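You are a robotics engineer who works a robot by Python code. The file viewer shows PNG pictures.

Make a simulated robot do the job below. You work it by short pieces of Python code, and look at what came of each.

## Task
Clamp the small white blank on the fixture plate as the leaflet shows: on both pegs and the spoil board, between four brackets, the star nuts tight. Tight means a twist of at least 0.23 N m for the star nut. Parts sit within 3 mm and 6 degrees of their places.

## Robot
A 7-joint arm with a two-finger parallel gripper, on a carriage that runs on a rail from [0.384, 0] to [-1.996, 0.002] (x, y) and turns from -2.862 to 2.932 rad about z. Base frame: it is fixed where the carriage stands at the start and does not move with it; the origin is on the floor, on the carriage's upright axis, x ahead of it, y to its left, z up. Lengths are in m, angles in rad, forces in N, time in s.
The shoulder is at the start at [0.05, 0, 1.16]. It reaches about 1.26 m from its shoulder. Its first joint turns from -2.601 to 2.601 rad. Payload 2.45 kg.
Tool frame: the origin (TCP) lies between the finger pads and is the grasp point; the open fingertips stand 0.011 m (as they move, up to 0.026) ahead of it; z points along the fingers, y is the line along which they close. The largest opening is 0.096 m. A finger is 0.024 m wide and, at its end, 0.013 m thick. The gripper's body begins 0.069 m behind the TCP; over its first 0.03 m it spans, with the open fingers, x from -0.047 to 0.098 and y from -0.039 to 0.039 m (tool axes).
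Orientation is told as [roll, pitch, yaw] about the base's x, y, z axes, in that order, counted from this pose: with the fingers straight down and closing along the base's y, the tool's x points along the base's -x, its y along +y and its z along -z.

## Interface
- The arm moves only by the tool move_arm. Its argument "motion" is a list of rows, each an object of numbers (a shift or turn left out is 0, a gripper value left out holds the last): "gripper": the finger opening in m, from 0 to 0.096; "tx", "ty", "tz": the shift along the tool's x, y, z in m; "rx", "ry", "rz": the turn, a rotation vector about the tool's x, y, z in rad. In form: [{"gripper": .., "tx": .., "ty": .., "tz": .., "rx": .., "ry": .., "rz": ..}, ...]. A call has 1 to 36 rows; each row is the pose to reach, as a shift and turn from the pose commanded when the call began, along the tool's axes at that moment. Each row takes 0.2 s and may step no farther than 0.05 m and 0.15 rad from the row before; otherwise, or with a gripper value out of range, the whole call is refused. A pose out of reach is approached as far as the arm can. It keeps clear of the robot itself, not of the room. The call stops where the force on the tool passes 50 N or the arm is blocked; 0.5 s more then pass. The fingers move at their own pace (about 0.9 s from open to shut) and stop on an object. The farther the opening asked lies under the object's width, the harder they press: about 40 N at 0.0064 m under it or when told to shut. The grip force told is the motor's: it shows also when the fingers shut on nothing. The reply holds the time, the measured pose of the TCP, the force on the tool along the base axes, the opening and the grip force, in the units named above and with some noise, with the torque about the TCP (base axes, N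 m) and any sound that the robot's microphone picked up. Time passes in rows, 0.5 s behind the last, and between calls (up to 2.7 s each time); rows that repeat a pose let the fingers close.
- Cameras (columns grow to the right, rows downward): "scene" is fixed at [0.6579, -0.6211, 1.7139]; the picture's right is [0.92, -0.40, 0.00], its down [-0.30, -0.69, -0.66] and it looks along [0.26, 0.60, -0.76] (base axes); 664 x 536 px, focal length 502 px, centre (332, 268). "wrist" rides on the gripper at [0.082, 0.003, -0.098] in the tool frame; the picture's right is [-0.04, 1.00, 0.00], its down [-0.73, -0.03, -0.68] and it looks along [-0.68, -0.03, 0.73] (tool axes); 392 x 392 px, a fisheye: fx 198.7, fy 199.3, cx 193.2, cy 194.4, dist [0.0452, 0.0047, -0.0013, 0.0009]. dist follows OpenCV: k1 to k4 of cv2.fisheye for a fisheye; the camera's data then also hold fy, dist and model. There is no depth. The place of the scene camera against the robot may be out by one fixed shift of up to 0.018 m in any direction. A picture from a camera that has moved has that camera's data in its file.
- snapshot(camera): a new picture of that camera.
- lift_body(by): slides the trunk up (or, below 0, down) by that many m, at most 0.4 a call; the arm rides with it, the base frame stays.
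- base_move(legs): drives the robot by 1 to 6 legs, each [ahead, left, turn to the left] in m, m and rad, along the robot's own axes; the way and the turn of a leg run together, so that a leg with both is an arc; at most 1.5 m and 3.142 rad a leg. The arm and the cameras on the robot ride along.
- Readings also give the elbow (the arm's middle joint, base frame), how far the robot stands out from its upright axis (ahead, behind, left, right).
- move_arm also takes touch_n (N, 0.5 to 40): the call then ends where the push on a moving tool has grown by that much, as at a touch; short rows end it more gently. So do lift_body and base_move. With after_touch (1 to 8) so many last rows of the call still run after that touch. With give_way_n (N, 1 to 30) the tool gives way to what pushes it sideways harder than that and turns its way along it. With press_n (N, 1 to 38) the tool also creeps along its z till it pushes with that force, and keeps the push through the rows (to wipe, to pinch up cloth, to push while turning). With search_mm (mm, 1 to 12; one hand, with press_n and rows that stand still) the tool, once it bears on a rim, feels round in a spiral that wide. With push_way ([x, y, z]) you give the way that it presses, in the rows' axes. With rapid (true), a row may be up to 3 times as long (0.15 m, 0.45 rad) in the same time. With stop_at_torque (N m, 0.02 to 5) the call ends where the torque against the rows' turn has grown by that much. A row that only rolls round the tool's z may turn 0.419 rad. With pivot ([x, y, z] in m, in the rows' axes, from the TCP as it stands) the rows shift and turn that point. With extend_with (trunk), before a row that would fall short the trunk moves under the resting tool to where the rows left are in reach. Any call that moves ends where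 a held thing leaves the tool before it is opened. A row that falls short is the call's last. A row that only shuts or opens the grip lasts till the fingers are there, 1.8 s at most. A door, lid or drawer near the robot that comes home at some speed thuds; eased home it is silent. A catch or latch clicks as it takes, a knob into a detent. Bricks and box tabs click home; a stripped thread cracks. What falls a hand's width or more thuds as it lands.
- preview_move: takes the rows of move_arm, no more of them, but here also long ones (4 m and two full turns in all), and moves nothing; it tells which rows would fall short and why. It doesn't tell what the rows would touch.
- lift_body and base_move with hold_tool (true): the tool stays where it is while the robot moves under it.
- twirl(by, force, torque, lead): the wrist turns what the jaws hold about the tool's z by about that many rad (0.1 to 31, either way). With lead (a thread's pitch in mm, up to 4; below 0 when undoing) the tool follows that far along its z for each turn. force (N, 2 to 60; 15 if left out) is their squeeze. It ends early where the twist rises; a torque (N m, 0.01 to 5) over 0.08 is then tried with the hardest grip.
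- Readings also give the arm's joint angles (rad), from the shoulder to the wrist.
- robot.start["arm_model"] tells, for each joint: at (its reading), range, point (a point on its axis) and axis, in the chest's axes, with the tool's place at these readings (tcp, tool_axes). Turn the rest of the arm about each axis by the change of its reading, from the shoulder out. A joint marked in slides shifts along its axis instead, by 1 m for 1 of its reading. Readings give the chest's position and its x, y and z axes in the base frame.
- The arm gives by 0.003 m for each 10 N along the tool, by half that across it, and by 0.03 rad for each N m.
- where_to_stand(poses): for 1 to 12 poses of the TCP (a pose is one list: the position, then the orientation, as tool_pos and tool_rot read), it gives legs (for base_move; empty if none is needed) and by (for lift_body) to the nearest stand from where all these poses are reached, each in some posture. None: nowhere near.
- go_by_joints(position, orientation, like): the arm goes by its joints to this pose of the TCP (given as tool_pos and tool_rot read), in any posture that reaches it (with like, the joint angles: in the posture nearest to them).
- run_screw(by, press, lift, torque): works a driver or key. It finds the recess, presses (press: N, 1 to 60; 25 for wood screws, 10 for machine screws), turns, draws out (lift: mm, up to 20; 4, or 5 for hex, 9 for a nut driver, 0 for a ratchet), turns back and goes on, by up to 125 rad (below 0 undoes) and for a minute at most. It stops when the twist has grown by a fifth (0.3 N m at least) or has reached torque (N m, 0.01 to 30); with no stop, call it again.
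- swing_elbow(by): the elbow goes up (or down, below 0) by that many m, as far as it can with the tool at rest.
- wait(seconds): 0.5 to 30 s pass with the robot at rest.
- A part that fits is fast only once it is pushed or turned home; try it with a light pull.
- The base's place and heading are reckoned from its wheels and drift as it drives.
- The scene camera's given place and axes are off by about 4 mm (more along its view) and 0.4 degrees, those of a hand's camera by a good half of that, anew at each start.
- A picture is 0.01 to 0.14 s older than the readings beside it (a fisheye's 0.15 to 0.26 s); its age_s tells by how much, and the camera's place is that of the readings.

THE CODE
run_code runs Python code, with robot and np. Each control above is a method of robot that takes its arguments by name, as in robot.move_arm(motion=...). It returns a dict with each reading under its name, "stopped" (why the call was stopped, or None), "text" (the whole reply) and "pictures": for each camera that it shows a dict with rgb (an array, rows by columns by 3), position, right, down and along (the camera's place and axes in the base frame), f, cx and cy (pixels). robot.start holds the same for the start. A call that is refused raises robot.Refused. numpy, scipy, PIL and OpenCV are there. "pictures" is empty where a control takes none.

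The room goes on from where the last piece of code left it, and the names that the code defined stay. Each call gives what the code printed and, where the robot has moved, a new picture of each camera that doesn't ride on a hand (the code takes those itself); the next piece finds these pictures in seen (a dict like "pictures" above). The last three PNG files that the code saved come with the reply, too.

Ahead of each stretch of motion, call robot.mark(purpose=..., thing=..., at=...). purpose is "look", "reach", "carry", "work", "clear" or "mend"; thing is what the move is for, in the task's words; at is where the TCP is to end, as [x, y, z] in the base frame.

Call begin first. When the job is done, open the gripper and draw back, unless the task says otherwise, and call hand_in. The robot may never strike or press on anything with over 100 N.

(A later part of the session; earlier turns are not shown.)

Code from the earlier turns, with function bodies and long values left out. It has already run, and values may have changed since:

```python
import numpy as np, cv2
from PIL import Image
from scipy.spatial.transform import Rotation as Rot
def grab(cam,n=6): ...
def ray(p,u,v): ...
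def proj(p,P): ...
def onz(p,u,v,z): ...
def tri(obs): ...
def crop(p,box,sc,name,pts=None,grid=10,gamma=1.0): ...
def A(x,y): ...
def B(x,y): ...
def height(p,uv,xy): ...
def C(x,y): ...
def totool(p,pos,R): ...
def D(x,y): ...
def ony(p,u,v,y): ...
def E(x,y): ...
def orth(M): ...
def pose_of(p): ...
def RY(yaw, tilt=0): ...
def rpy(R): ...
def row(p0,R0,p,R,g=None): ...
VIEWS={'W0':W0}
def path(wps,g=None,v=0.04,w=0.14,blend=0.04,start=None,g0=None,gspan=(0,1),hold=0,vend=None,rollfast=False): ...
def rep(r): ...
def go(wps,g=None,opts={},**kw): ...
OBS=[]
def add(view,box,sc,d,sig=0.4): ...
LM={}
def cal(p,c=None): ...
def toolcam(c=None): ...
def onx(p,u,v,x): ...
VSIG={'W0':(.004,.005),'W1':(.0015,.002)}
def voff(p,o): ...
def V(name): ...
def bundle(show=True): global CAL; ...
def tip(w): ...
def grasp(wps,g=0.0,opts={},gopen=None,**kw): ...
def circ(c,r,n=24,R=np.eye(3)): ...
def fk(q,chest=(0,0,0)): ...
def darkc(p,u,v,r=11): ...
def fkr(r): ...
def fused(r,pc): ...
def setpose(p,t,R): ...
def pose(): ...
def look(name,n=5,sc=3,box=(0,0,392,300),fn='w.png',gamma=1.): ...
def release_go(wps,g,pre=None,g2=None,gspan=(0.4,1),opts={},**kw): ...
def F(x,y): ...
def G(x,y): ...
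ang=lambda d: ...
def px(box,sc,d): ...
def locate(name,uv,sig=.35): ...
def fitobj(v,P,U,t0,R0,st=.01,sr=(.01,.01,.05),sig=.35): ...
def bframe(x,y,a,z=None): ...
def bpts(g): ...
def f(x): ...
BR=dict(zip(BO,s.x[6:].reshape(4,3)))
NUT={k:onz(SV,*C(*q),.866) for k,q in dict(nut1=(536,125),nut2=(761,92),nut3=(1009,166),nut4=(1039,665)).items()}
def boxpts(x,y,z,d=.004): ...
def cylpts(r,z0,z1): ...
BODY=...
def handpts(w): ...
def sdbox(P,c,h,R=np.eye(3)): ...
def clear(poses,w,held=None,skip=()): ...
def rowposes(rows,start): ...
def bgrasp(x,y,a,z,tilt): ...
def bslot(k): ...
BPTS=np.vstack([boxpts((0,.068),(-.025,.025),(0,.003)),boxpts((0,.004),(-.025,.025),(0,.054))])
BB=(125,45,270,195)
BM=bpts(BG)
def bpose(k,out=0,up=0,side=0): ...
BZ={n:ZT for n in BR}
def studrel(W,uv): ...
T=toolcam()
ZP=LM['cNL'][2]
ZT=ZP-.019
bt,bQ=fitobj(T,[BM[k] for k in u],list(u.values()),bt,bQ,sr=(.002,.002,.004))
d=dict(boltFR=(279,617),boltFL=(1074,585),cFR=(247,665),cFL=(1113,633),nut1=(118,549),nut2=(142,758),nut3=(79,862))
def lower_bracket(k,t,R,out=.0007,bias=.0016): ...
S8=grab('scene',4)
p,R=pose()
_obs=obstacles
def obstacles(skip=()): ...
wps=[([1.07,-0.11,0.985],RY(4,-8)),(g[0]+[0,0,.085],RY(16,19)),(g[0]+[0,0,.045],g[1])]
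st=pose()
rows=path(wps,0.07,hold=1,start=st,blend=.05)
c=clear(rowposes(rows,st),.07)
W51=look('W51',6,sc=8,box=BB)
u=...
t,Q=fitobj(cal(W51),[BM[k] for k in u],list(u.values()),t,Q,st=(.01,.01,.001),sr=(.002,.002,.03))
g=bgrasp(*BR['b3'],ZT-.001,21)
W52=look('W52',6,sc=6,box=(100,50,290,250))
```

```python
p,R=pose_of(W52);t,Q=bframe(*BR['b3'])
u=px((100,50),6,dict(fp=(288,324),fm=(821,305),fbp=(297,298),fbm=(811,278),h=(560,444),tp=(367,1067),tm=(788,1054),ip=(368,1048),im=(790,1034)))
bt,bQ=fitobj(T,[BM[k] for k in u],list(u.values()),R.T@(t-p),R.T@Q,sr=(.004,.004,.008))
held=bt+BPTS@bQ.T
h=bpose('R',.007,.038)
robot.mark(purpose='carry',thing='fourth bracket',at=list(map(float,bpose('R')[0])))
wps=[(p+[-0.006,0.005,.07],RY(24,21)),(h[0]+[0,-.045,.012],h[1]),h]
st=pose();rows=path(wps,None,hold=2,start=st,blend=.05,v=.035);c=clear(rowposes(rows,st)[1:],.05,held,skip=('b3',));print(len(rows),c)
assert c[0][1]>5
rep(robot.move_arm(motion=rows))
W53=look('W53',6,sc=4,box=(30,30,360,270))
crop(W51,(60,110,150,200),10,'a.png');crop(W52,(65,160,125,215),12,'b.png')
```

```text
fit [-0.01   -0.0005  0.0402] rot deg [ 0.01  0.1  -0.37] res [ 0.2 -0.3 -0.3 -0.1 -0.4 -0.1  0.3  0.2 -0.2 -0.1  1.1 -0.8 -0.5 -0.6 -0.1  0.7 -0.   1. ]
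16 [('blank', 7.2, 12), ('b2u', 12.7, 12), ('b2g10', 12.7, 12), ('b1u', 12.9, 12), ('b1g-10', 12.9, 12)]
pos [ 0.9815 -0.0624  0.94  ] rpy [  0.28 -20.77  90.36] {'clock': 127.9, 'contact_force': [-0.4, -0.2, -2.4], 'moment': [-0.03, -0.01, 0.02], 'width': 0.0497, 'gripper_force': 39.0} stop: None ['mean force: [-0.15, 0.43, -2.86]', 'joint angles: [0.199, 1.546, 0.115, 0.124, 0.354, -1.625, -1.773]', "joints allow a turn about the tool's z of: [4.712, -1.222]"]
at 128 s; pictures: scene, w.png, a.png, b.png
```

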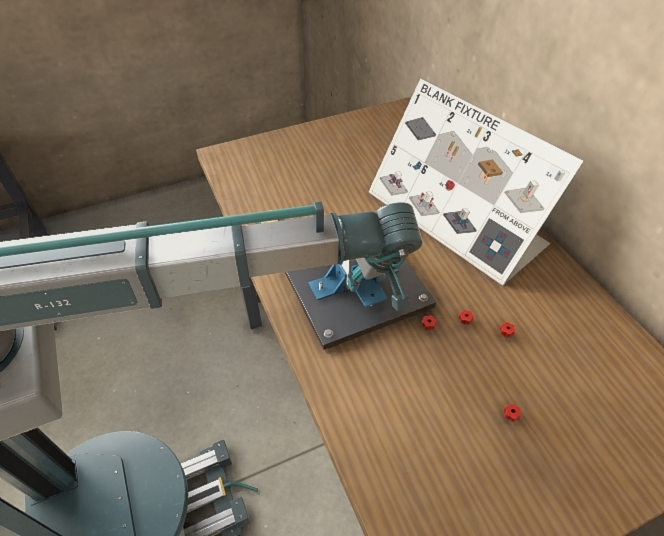

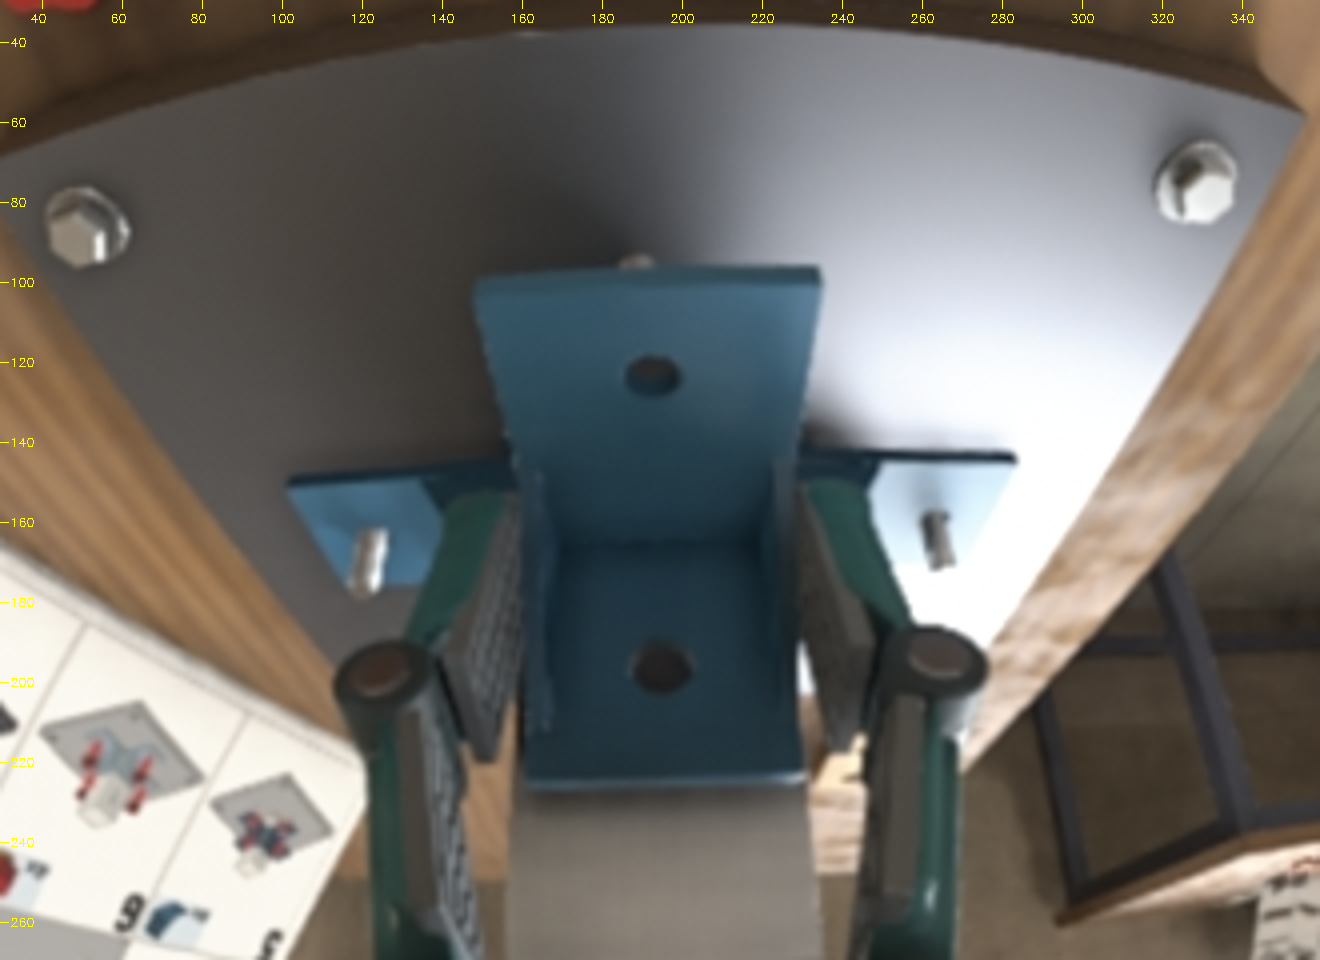

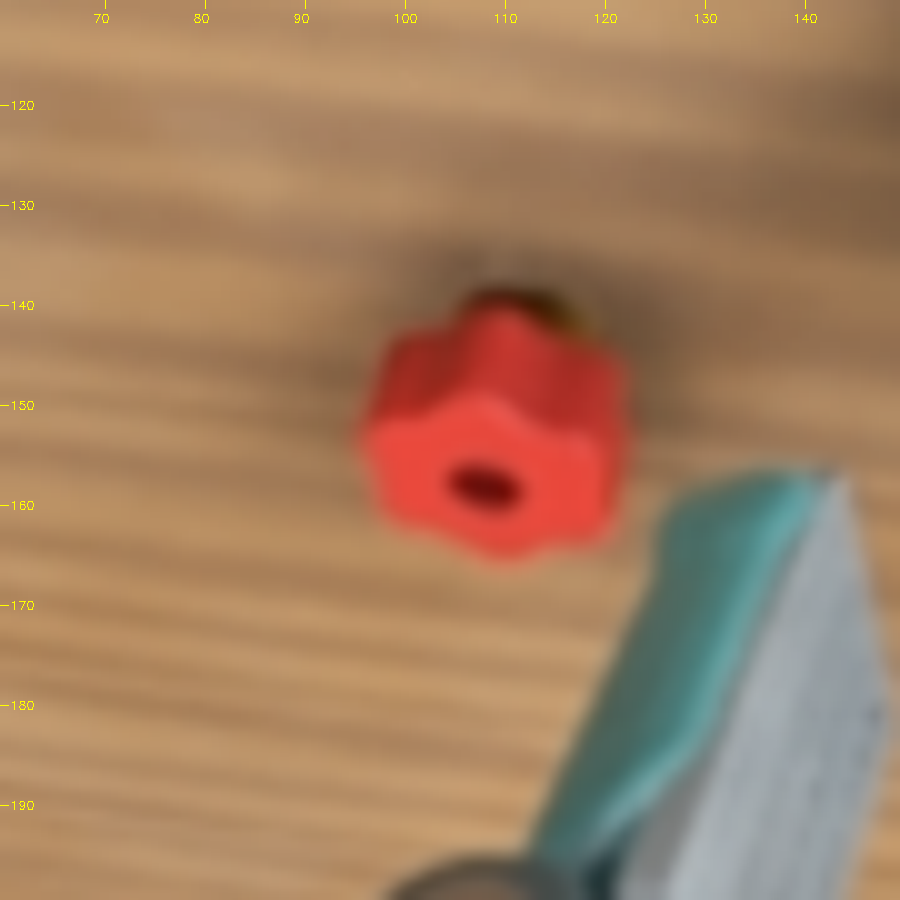

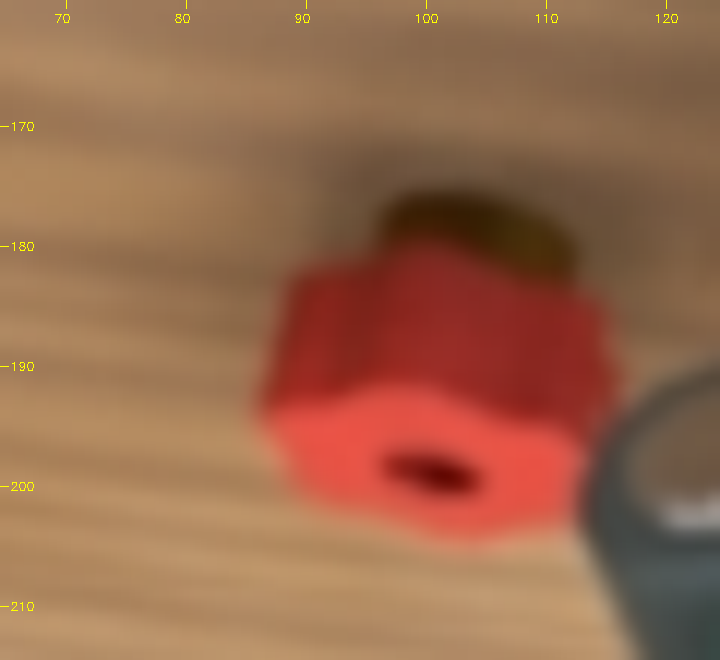

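```python
d=dict(boltFR=(74,242),boltNR=(1208,201),studF=(364,591),studN=(942,566),cNR=(1307,115))
add('W53',(30,30),4,d,.45)
add('W51',(60,110),10,dict(nut4=(486,487)),.3);add('W52',(65,160),12,dict(nut4=(433,474)),.3)
for n in VIEWS:
    if n not in VSIG and n!='S': VSIG[n]=(.0006,.001)
bundle(('stud','nut','cNL'));T=toolcam();ZP=LM['cNL'][2];ZT=ZP-.019
bt,bQ=fitobj(T,[BM[k] for k in u],list(u.values()),bt,bQ,sr=(.002,.002,.004))
t,R=locate('W53',px((30,30),4,d))
print('hole',t+R@(bt+bQ@[.05,0,0]),'bracket rot',Rot.from_matrix(R@bQ).as_euler('xyz',degrees=True))
h=bpose('R',.0018,.029)
go([h],v=0.006,start=(t,R),hold=2)
W54=look('W54',6,sc=4,box=(30,30,360,270))
```

```text
cal [ 1.4 -1.4 -2.4 -2.7  0.7 -2.4 -4.9 -4.4  7.7 -3.9  2.6 -5.2] 
sd [0.4 0.2 0.8 0.9 1.3 1.3 2.7 2.1 3.3 2.6 3.  1.5] rms 0.7563287402350964
cNL [0.8538 0.1295 0.8693] [0.4 0.5 0.8] maxerr 0.2
nut1 [ 1.0742 -0.1672  0.8705] [0.4 0.5 0.9] maxerr 0.2
nut2 [ 1.1527 -0.1872  0.87  ] [0.6 0.7 0.9] maxerr 0.4
nut3 [ 1.2119 -0.2471  0.8704] [0.8 0.8 0.9] maxerr 0.3
nut4 [ 1.1097 -0.3976  0.8708] [1.3 0.6 1.1] maxerr 0.1
studF [ 1.0632 -0.0009  0.8933] [0.3 0.3 0.8] maxerr 0.6
studL [0.9839 0.0788 0.8935] [0.2 0.3 0.8] maxerr 0.8
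studN [ 0.9038 -0.001   0.8933] [0.3 0.3 0.8] maxerr 1.9
studR [ 0.9835 -0.0809  0.8934] [0.3 0.3 0.8] maxerr 0.6
fit [-0.01   -0.0005  0.0394] rot deg [ 0.01  0.03 -0.04] res [ 0.2 -0.3 -0.3 -0.1 -0.4 -0.1  0.3  0.2 -0.2 -0.1  1.  -0.8 -0.6 -0.6 -0.1  0.7 -0.1  1. ]
locate [ 0.9813 -0.0638  0.9411] [  0.33 -20.92  90.35] shift mm [-0.3 -1.4  1.1] res [ 0.2 -0.5 -0.3 -0.5 -0.3 -0.   0.9  1.5 -0.4 -0.1]
hole [ 0.9813 -0.0904  0.9079] bracket rot [ -0.0193  -0.0946 -90.0182]
pos [ 0.9842 -0.0552  0.9299] rpy [  0.3  -20.87  90.36] {'clock': 129.2, 'contact_force': [0.6, -0.7, -2.8], 'moment': [0.03, -0.03, -0.01], 'width': 0.0497, 'gripper_force': 39.5} stop: None ['mean force: [0.03, -0.8, -2.39]', 'joint angles: [0.188, 1.532, 0.115, 0.126, 0.356, -1.609, -1.768]', "joints allow a turn about the tool's z of: [4.712, -1.222]"]
at 129 s; pictures: scene, w.png
```

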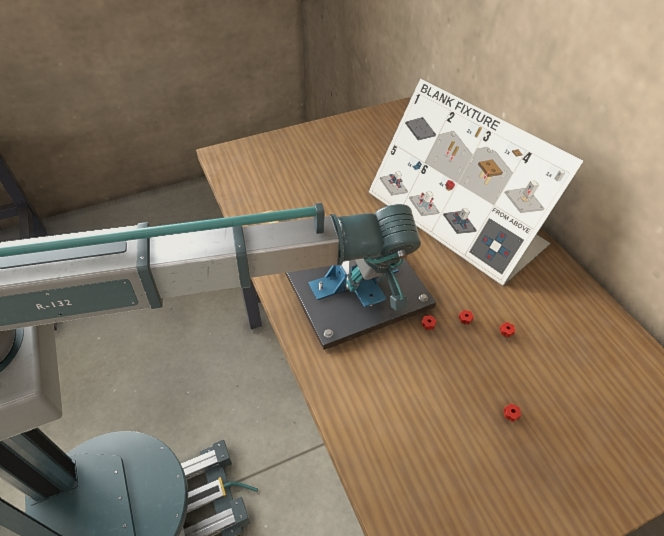

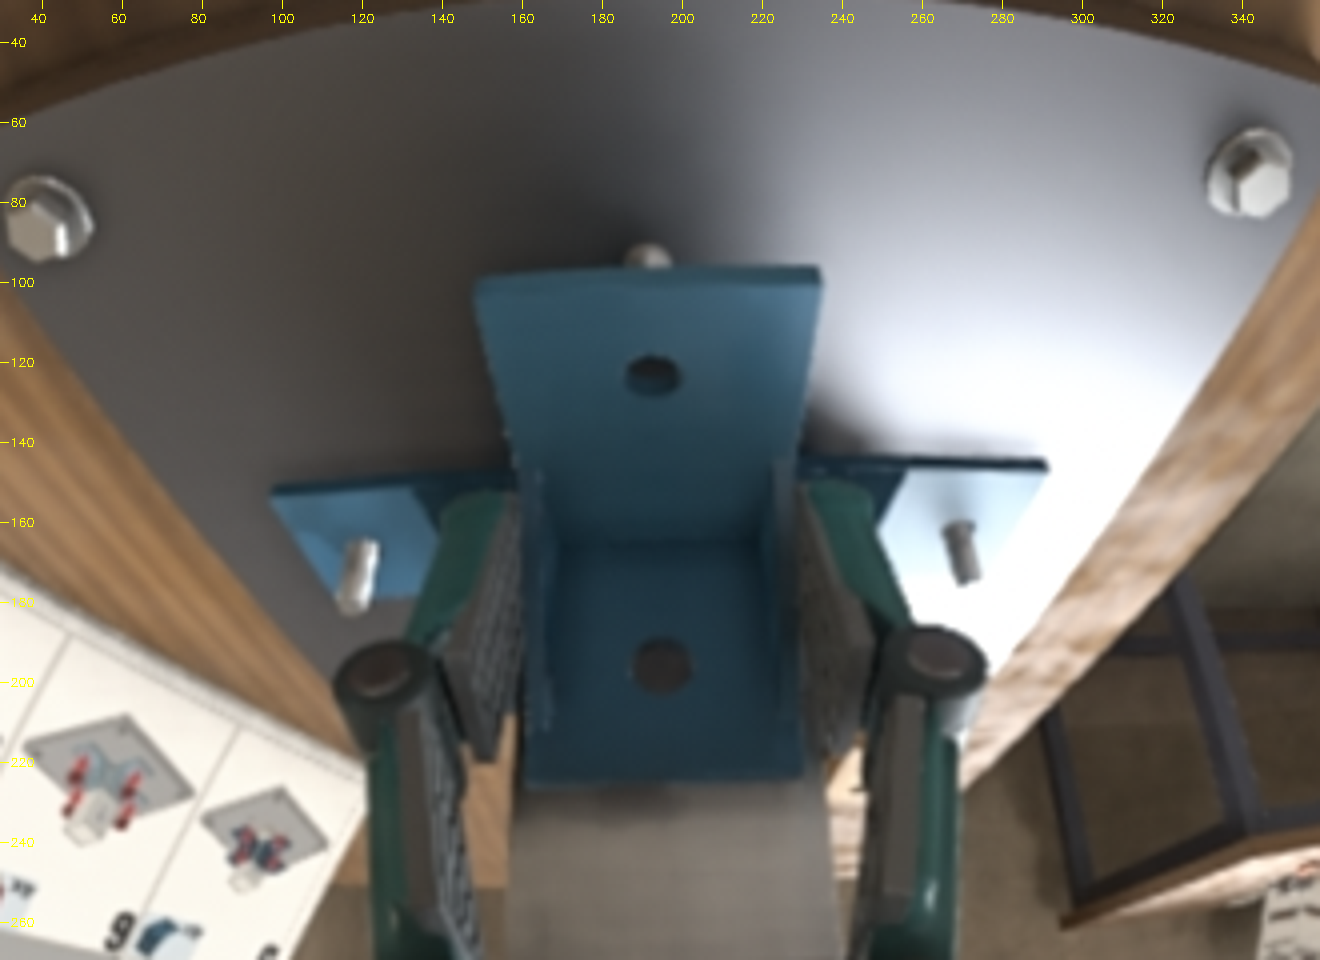

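```python
add('W53',(30,30),4,dict(studN=(945,571)),.7)
d=dict(boltFR=(33,238),boltNR=(1264,192),studF=(352,608),studN=(968,586))
add('W54',(30,30),4,d,.45);VSIG['W54']=(.0006,.001)
t,R=locate('W54',px((30,30),4,d))
lower_bracket('R',t,R,out=.0007,bias=.002)
W55=look('W55',4,sc=4,box=(30,30,360,270))
```

```text
locate [ 0.9831 -0.0544  0.9301] [  0.37 -20.97  90.26] shift mm [-1.1  0.8  0.2] res [ 0.1 -0.6 -0.6  0.1 -0.2  0.2  0.7  0.6]
hole [ 0.9831 -0.081   0.8969] shift [ 0.0004 -0.0006  0.    ] height 0.02756646724618428 rot [ -0.0592  -0.0475 -90.0941]
pos [ 0.9845 -0.0564  0.904 ] rpy [  0.35 -21.14  90.23] {'clock': 132.0, 'contact_force': [-0.9, 4.0, 0.9], 'moment': [-0.07, 0.03, 0.03], 'width': 0.0497, 'gripper_force': 39.2} stop: stopped in row 10: the force on the tool changed by as much as was asked; the commanded pose now lies on the row's line, as far along as the tool got ['joint angles: [0.192, 1.494, 0.117, 0.126, 0.361, -1.576, -1.782]', "joints allow a turn about the tool's z of: [4.712, -1.222]", "stopped in row 10: the force on the tool changed by as much as was asked; the commanded pose now lies on the row's line, as far along as the tool got"]
left to go 0.0015162045358630971
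at 132 s; pictures: scene, w.png
```

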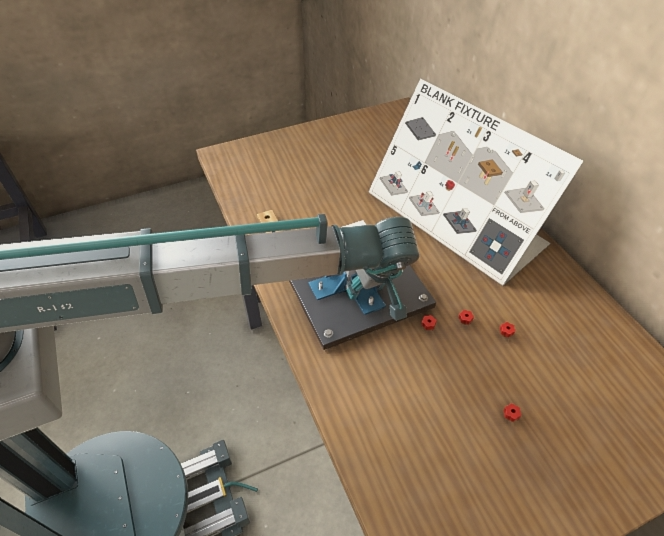

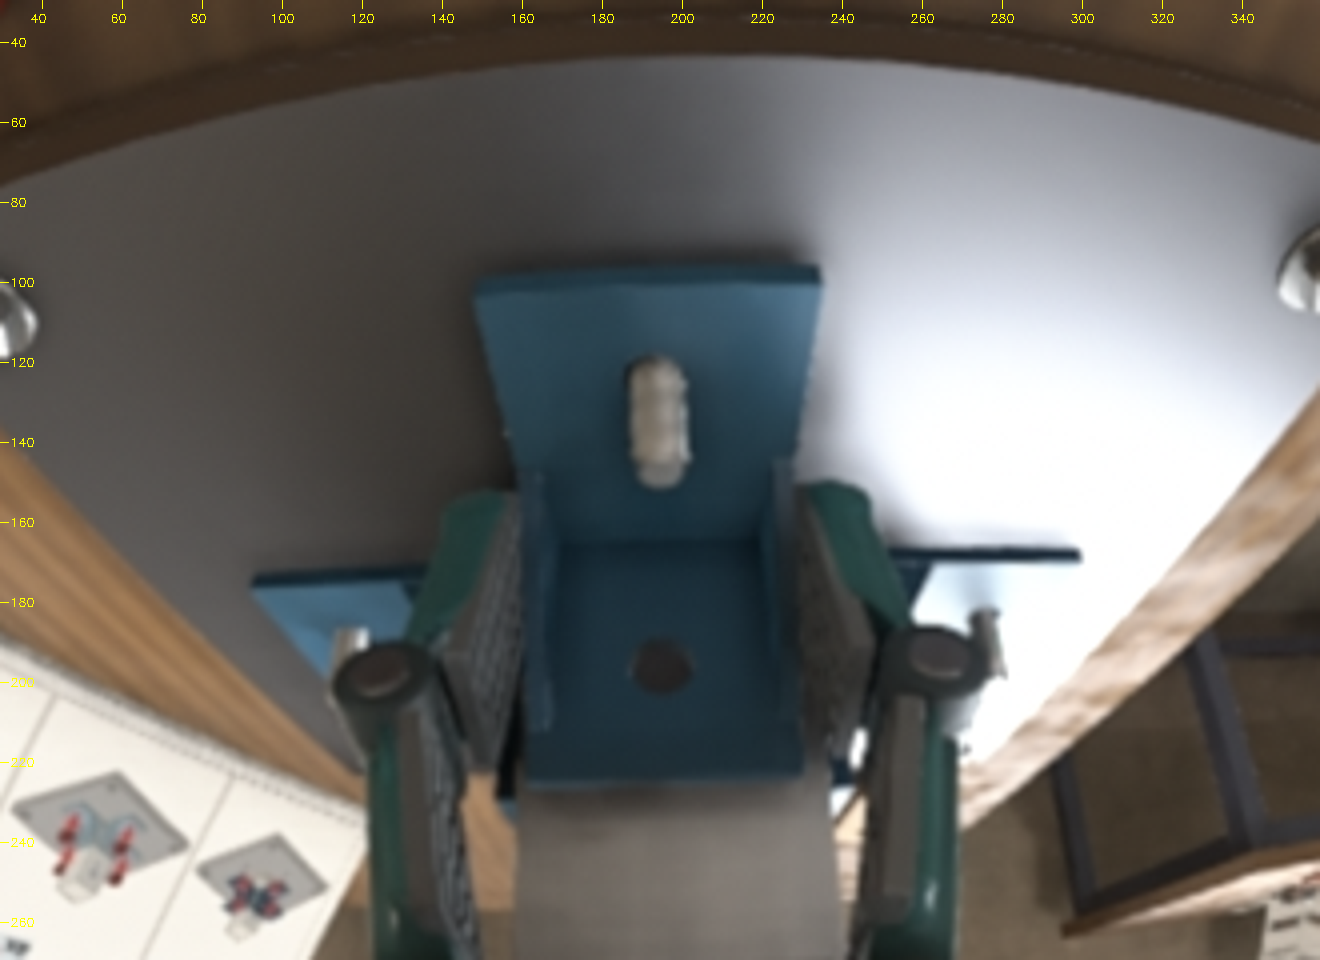

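```python
NUT={k:LM[k].copy() for k in NUT};ZN=0.8705
def rect(v,c,half=.025,n=300):
    g=np.linspace(-half,half,n);X,Y=np.meshgrid(g,-g);P=np.stack([c[0]+X.ravel(),c[1]+Y.ravel(),np.full(n*n,c[2])],1)
    uv=proj(v,P).astype(np.float32);return cv2.remap(v['rgb'],uv[:,0].reshape(n,n),uv[:,1].reshape(n,n),cv2.INTER_CUBIC)
def nutphase(v,c):
    from scipy.ndimage import map_coordinates
    a0=np.arctan2(c[1]-v['position'][1],c[0]-v['position'][0]);A_=a0+np.radians(np.linspace(-80,80,49));rr=np.linspace(.008,.019,56)
    im=v['rgbf'];red=(im[...,0]-im[...,1])/(im.sum(2)+1);rs=[]
    for a in A_:
        uv=proj(v,c+np.outer(rr,[np.cos(a),np.sin(a),0]));s=map_coordinates(red,[uv[:,1],uv[:,0]],order=1);m=(s[:6].mean()+s[-6:].mean())/2
        i=np.argmax(s<m);rs.append(rr[i-1]+(rr[i]-rr[i-1])*(s[i-1]-m)/(s[i-1]-s[i]+1e-9))
    M=np.stack([np.ones(49),np.cos(6*A_),np.sin(6*A_),np.sin(A_-a0)],1);k=np.linalg.lstsq(M,rs,rcond=None)[0]
    return round(k[0]*1000,1),round(np.hypot(k[1],k[2])*1000,2),round(np.degrees(np.arctan2(k[2],k[1]))/6%60,1)
ims=[]
for k,vs in dict(nut1=['S','W45','W47','W48'],nut2=['S','W5','W47','W48'],nut3=['S','W5','W47','W48'],nut4=['S','W51','W52','S']).items():
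    c=np.r_[NUT[k][:2],ZN];print(k,[nutphase(V(n),c) for n in vs]);ims.append(np.hstack([rect(V(n),c) for n in vs]))
Image.fromarray(np.vstack(ims)).save('a.png')
v=V('W52');c=NUT['nut4']
crop(W52,(65,160,125,215),14,'b.png',pts=proj(v,np.r_[circ(c,.0145),circ(c-[0,0,.012],.0145),circ(c-[0,0,.02],.009),circ(c,.004)]))
```

```text
nut1 [(np.float64(15.0), np.float64(0.49), np.float64(29.2)), (np.float64(14.7), np.float64(0.65), np.float64(42.7)), (np.float64(13.5), np.float64(0.83), np.float64(42.0)), (np.float64(13.5), np.float64(0.76), np.float64(41.2))]
nut2 [(np.float64(13.0), np.float64(0.65), np.float64(19.5)), (np.float64(13.5), np.float64(0.4), np.float64(24.2)), (np.float64(13.1), np.float64(0.61), np.float64(22.1)), (np.float64(13.0), np.float64(0.44), np.float64(19.5))]
nut3 [(np.float64(12.8), np.float64(0.75), np.float64(3.0)), (np.float64(13.4), np.float64(0.1), np.float64(3.6)), (np.float64(13.5), np.float64(0.37), np.float64(2.1)), (np.float64(13.3), np.float64(0.42), np.float64(4.5))]
nut4 [(np.float64(13.2), np.float64(0.56), np.float64(3.5)), (np.float64(13.5), np.float64(0.83), np.float64(1.5)), (np.float64(13.3), np.float64(0.63), np.float64(2.6)), (np.float64(13.2), np.float64(0.56), np.float64(3.5))]
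at 132 s; pictures: a.png, b.png
```

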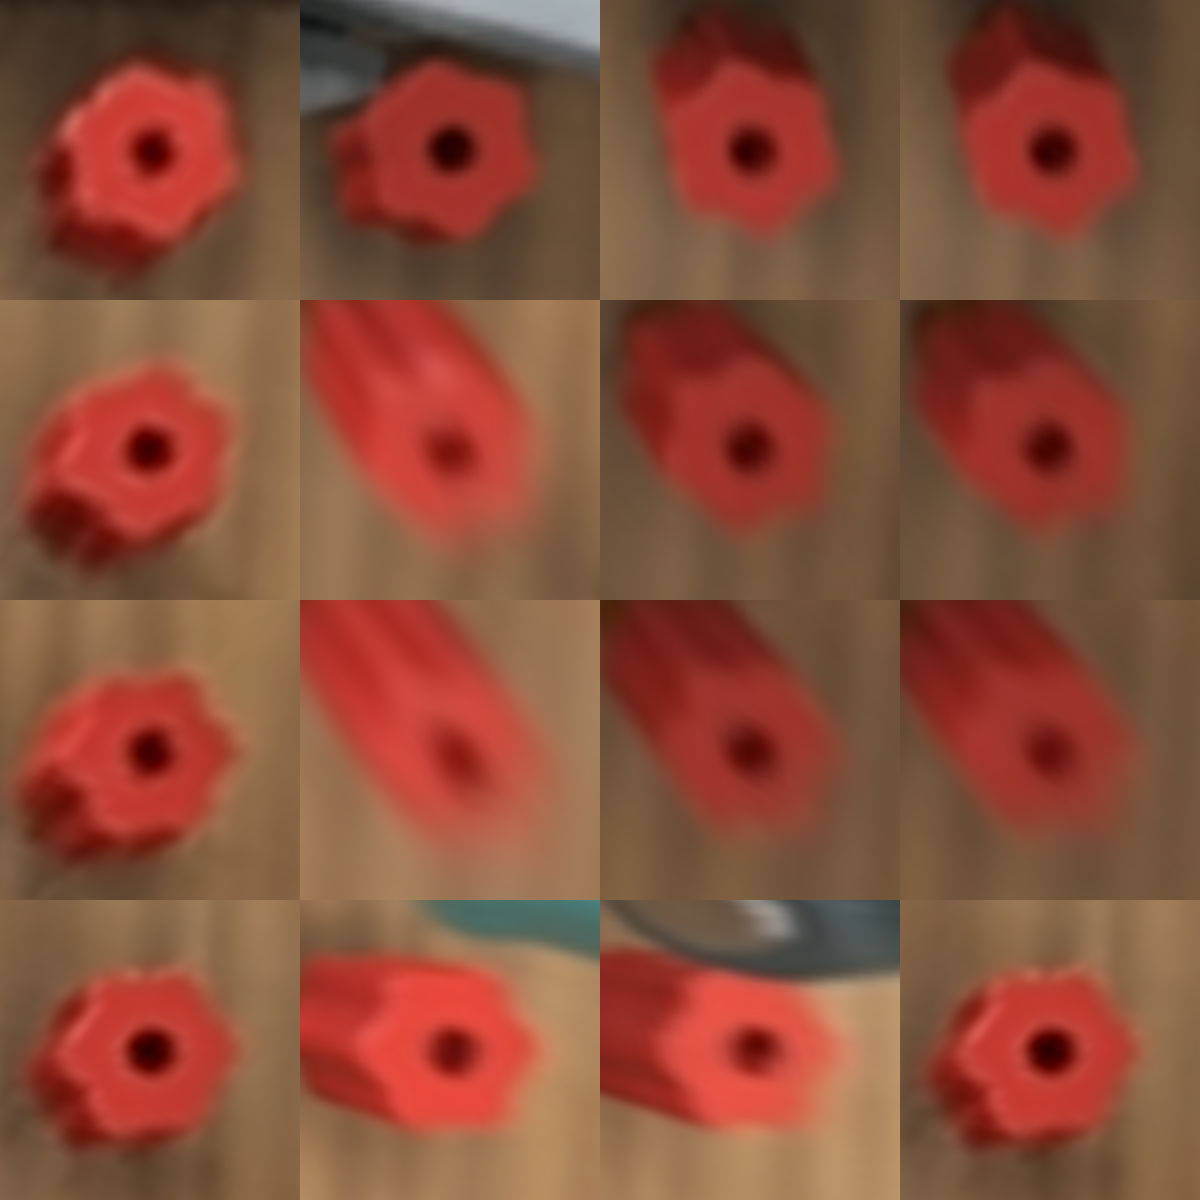

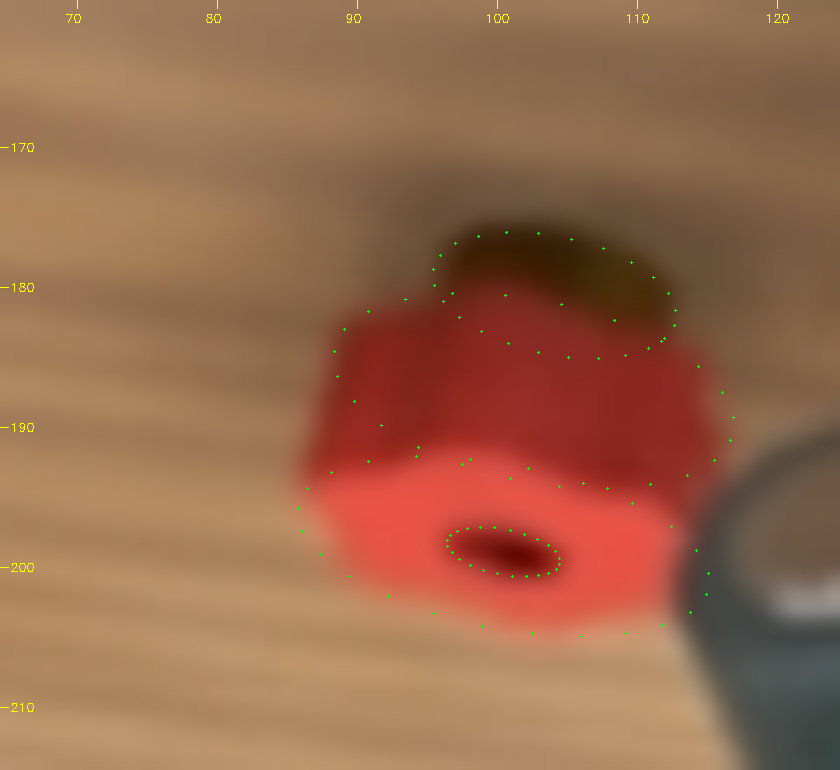

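```python
p,R=pose();BR['b3']=np.array(bslot('R'))
for n in BR:BZ[n]=ZP
robot.mark(purpose='clear',thing='fourth bracket',at=list(map(float,p+[0,-.022,.062])))
rows=[row(p,R,p+[0,.001,0],R,0.066)]+path([(p+[0,-.022,.062],None)],v=0.03,start=(p,R))
rep(robot.move_arm(motion=rows))
W56=look('W56',4,sc=4,box=(30,10,360,250),fn='w1.png')
c=NUT['nut1']
robot.mark(purpose='reach',thing='first star nut',at=[c[0],c[1],0.888])
wps=[([1.055,-0.15,0.955],RY(52,4)),([c[0],c[1],0.912],RY(42))]
st=pose();rows=path(wps,0.038,hold=1,start=st,blend=.04,gspan=(.3,1));cc=clear(rowposes(rows,st),.066,skip=('nut1',));print(len(rows),cc)
assert cc[0][1]>10
rep(robot.move_arm(motion=rows))
NB=(135,105,255,225)
W57=look('W57',6,sc=8,box=NB)
```

```text
pos [ 0.9848 -0.0785  0.9662] rpy [  0.32 -21.15  90.2 ] {'clock': 134.1, 'contact_force': [-0.4, 0.1, 0.3], 'moment': [0.0, -0.01, -0.04], 'width': 0.0661, 'gripper_force': 0.1} stop: None ['joint angles: [0.222, 1.583, 0.119, 0.127, 0.36, -1.669, -1.78]', "joints allow a turn about the tool's z of: [4.712, -1.222]"]
10 [('plate', 21.6, 8), ('nut2', 32.0, 8), ('blank', 32.8, 0), ('b3u', 36.6, 0), ('table', 40.6, 8)]
pos [ 1.073  -0.1679  0.9118] rpy [-0.18  0.05 42.21] {'clock': 136.4, 'contact_force': [0.2, 0.0, 0.4], 'moment': [0.01, 0.0, 0.01], 'width': 0.0379, 'gripper_force': 0.1} stop: None ['joint angles: [0.211, 1.531, 0.162, 0.171, -0.002, -1.529, -0.949]', "joints allow a turn about the tool's z of: [3.84, -1.92]"]
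at 136 s; pictures: scene, w1.png, w.png
```

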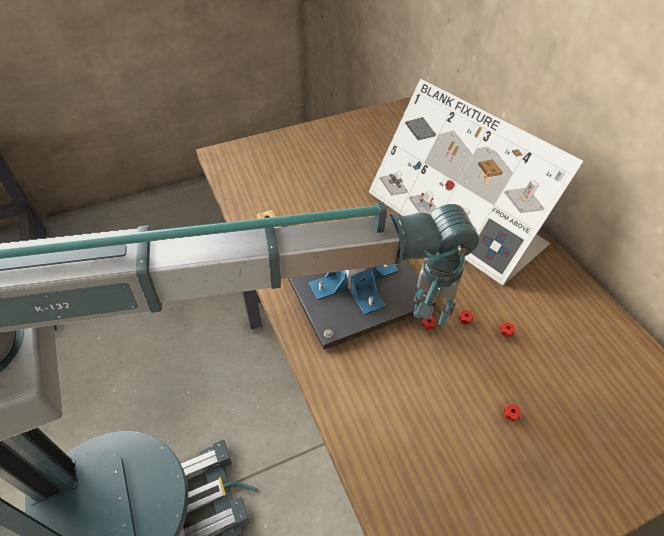

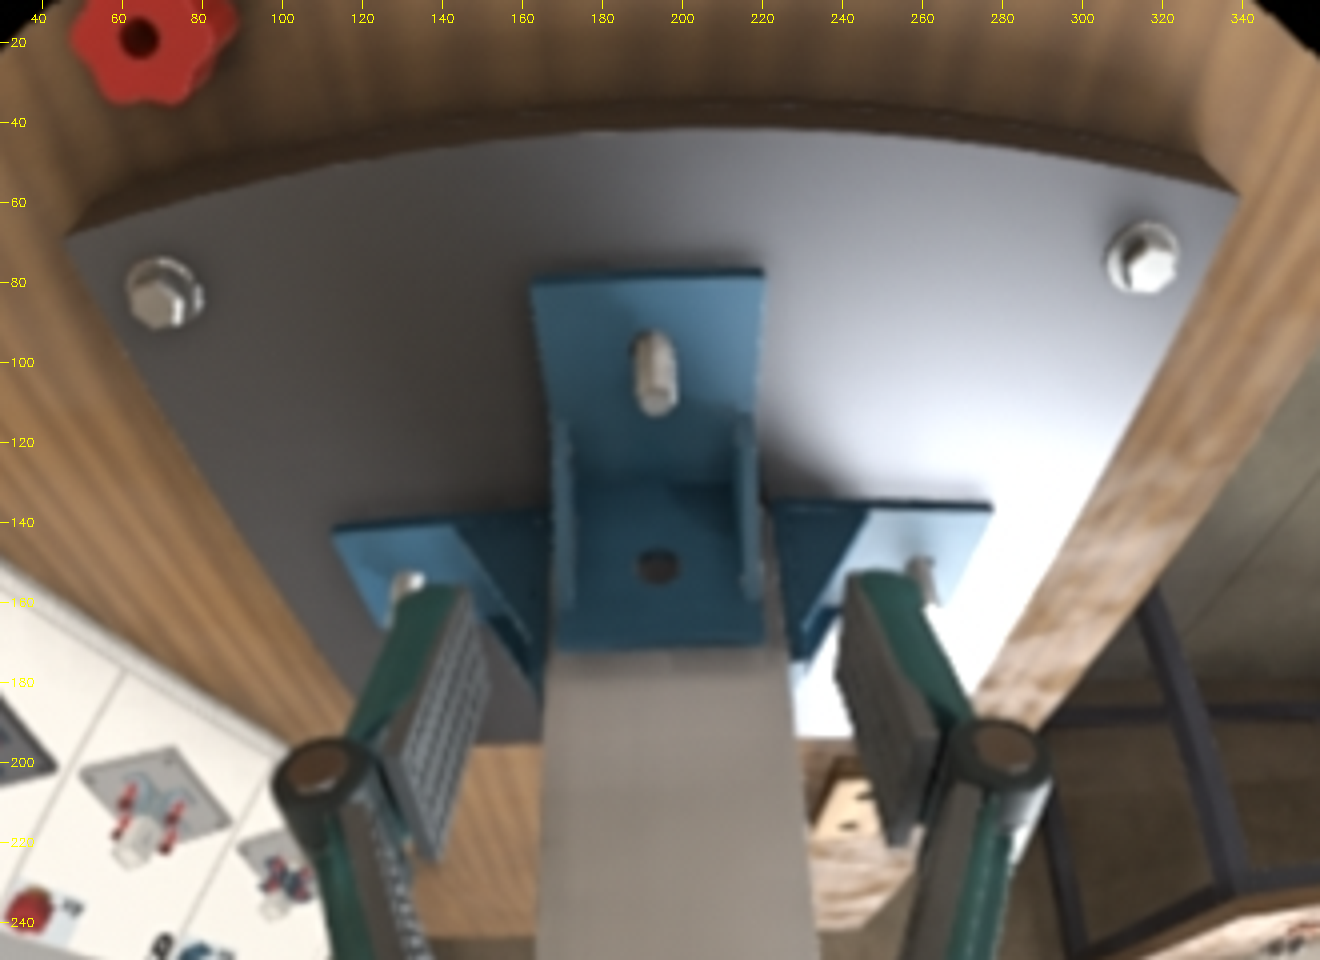

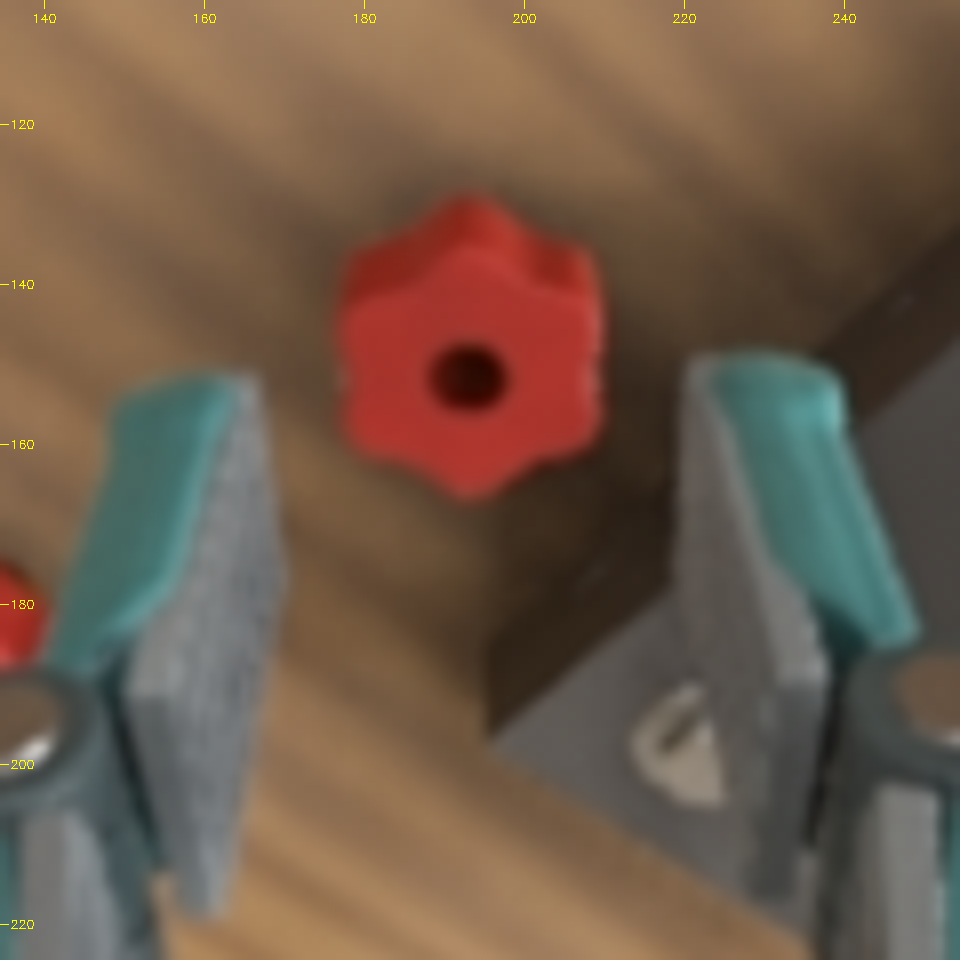

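```python
def holec(p,uv,r=8):
    g=p['rgbf'][...,0];y,x=np.mgrid[:392,:392];u_,v_=uv
    for _ in range(5):
        dd=np.hypot(x-u_,(y-v_)*1.2);m=dd<r;bg=np.median(g[(dd<r+2)&~m]);lo=g[m].min()
        w=np.clip(((bg-g)/(bg-lo)-.25)/.3,0,1)*m;u_,v_=(w*x).sum()/w.sum(),(w*y).sum()/w.sum()
    return u_,v_
v=cal(W57);uv=holec(W57,proj(v,NUT['nut1'])[0]);c=onz(v,*uv,ZN);print(uv,c,nutphase(v,c))
OBS.append(('W57','nut1',*uv,.3));add('W57',NB,8,dict(cFR=(486,745)),.4);VSIG['W57']=(.0006,.001)
grasp([([c[0],c[1],0.9],RY(42)),([c[0],c[1],0.8875],None)],v=0.012,blend=0)
W58=look('W58',6,sc=8,box=NB)
p,R=pose_of(W58);v=cal(W58);uv=holec(W58,proj(v,c)[0],9);nt=R.T@(onz(v,*uv,ZN)-p);print(uv,'nut top in tool',nt)
```

```text
(np.float64(193.15896853980627), np.float64(151.68205634219746)) [ 1.0732 -0.1691  0.8705] (np.float64(14.2), np.float64(0.86), np.float64(40.7))
pos [ 1.0751 -0.1685  0.8873] rpy [-0.27  0.11 41.71] {'clock': 138.5, 'contact_force': [-0.1, -0.2, -0.4], 'moment': [0.03, 0.0, 0.01], 'width': 0.0295, 'gripper_force': 39.6} stop: None ['mean force: [-0.02, 0.05, -0.5]', 'joint angles: [0.211, 1.501, 0.164, 0.173, -0.003, -1.497, -0.941]', "joints allow a turn about the tool's z of: [3.84, -1.92]"]
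(np.float64(194.29301046592946), np.float64(171.27210626335898)) nut top in tool [-0.0014 -0.0003  0.0168]
at 139 s; pictures: scene, w.png
```

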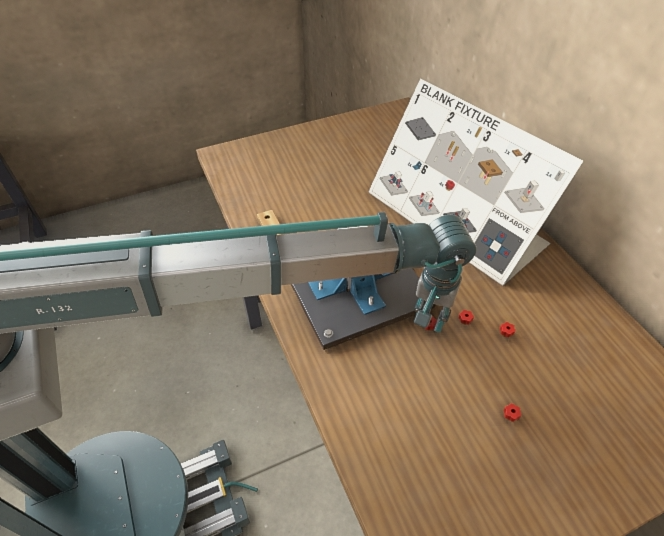

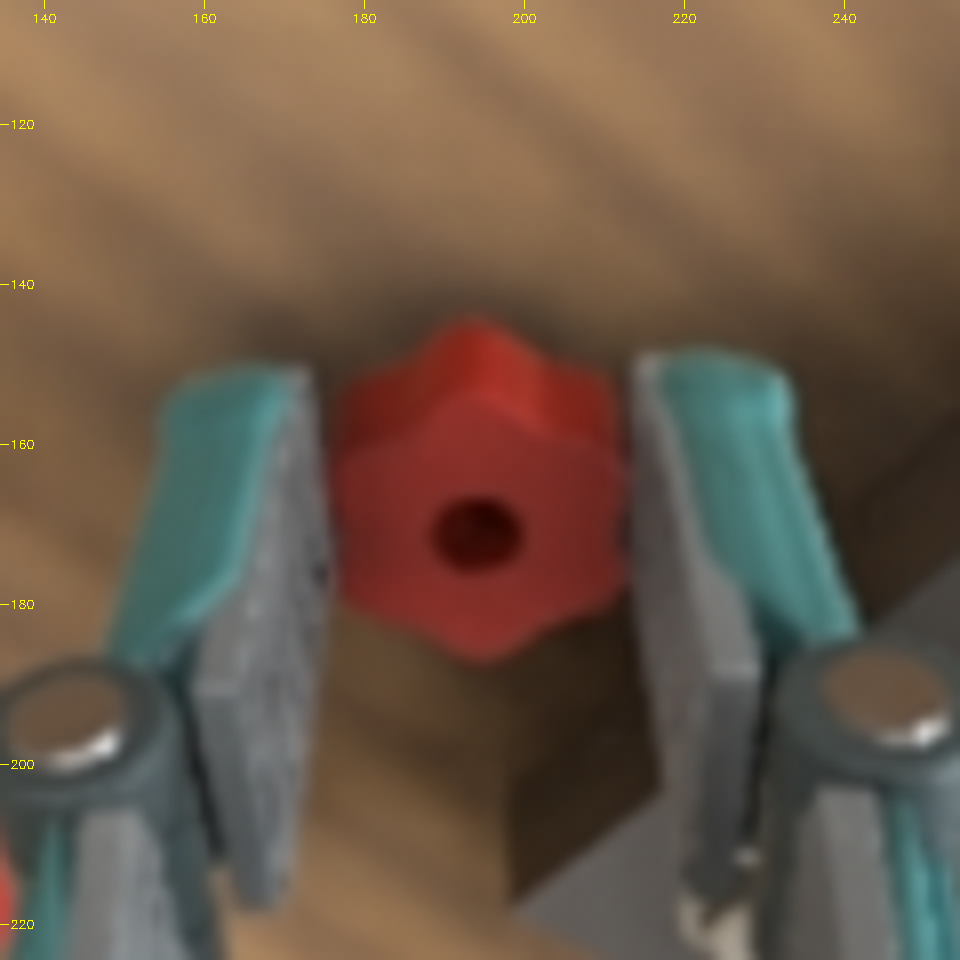

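```python
def handpts(w):
    t=tip(w);P=[BODY]
    for s in(1,-1):
        P+=[boxpts((-.012,.012),(s*w/2,s*(w/2+.013)),(t-.04,t)),boxpts((-.0135,.0135),(s*w/2,s*(w/2+.021)),(t-.057,t-.038)),boxpts((-.012,.012),(s*.01,s*max(.031,w/2+.018)),(-.075,t-.057))]
    return np.vstack(P)
s=LM['studR']
for yaw in(90,70,62,45,30,0,-30,-45,-58,-70,-90):
    print(yaw,clear([(np.r_[s[:2],.910],RY(yaw))],.035,skip=('nut','stud','plate','table','b3f'))[:3],clear([(np.r_[s[:2],.925],RY(yaw))],.035,skip=('nut','stud','plate','table','b3f'))[:1])
def npose(k,yaw,up):
    R=RY(yaw);return LM['stud'+k]+[0,0,up]-R@(nt+[0,0,.02]),R
h=npose('R',60,.016)
robot.mark(purpose='carry',thing='first star nut',at=list(map(float,npose('R',60,0)[0])))
wps=[(p+[-.002,0.002,.065],None),(h[0]+[.012,-.02,.008],h[1]),h]
st=pose();rows=path(wps,None,hold=2,start=st,blend=.03,v=.03);cc=clear(rowposes(rows,st)[1:],.03,skip=('nut1',));print(len(rows),cc)
assert cc[0][1]>2
```

```text
90 [('blank', 3.1, 0), ('b3g13', 8.3, 0), ('b3g-13', 8.3, 0)] [('blank', 3.1, 0)]
70 [('blank', 0.5, 0), ('b3g-13', 2.2, 0), ('b3g-12', 4.3, 0)] [('blank', 0.5, 0)]
62 [('blank', 1.1, 0), ('b3g-12', 1.1, 0), ('b3g-13', 2.2, 0)] [('blank', 1.1, 0)]
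45 [('b3g-13', 2.2, 0), ('b3g-12', 2.8, 0), ('blank', 4.1, 0)] [('blank', 4.1, 0)]
30 [('b3u', 1.9, 0), ('b3g-13', 2.2, 0), ('b3g-12', 2.8, 0)] [('blank', 3.3, 0)]
0 [('b3u', 3.5, 0), ('b3g-12', 8.9, 0), ('b3g12', 9.0, 0)] [('b3g-11', 9.1, 0)]
-30 [('b3u', 1.9, 0), ('b3g13', 2.2, 0), ('b3g12', 2.8, 0)] [('blank', 3.3, 0)]
-45 [('b3g13', 2.2, 0), ('b3g12', 2.8, 0), ('blank', 4.1, 0)] [('blank', 4.1, 0)]
-58 [('blank', -5.3, 0), ('b3g12', 1.5, 0), ('b3g13', 2.2, 0)] [('b3g11', 5.8, 0)]
-70 [('blank', -5.3, 0), ('b3g13', 2.2, 0), ('b3g12', 4.2, 0)] [('b3g12', 9.2, 0)]
-90 [('blank', -5.3, 0), ('b3g13', 8.3, 0), ('b3g-13', 8.3, 0)] [('blank', 9.7, 0)]
10 [('blank', 16.0, 6), ('b3g-10', 16.4, 6), ('b3u', 18.7, 6), ('b3g-11', 21.0, 6), ('plate', 28.3, 0)]
at 139 s; pictures: none, as the robot has not moved
```

```python
h=npose('R',54,.016)
wps=[(p+[-.002,0.002,.065],None),(h[0]+[.012,-.02,.008],h[1]),h]
rows=path(wps,None,hold=2,start=st,blend=.03,v=.03)
rep(robot.move_arm(motion=rows))
W59=look('W59',6,sc=4,box=(30,30,360,270))
S9=grab('scene',6);crop(S9,(310,210,430,330),8,'a.png')
```

```text
pos [ 0.9821 -0.0825  0.9479] rpy [ 0.25 -0.2  54.11] {'clock': 140.6, 'contact_force': [0.1, 0.2, 0.3], 'moment': [-0.02, 0.02, -0.02], 'width': 0.0295, 'gripper_force': 40.4} stop: None ['mean force: [-0.41, 0.77, -0.35]', 'joint angles: [0.12, 1.578, 0.11, 0.119, 0.005, -1.58, -1.066]', "joints allow a turn about the tool's z of: [4.014, -1.92]"]
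at 141 s; pictures: scene, w.png, a.png
```

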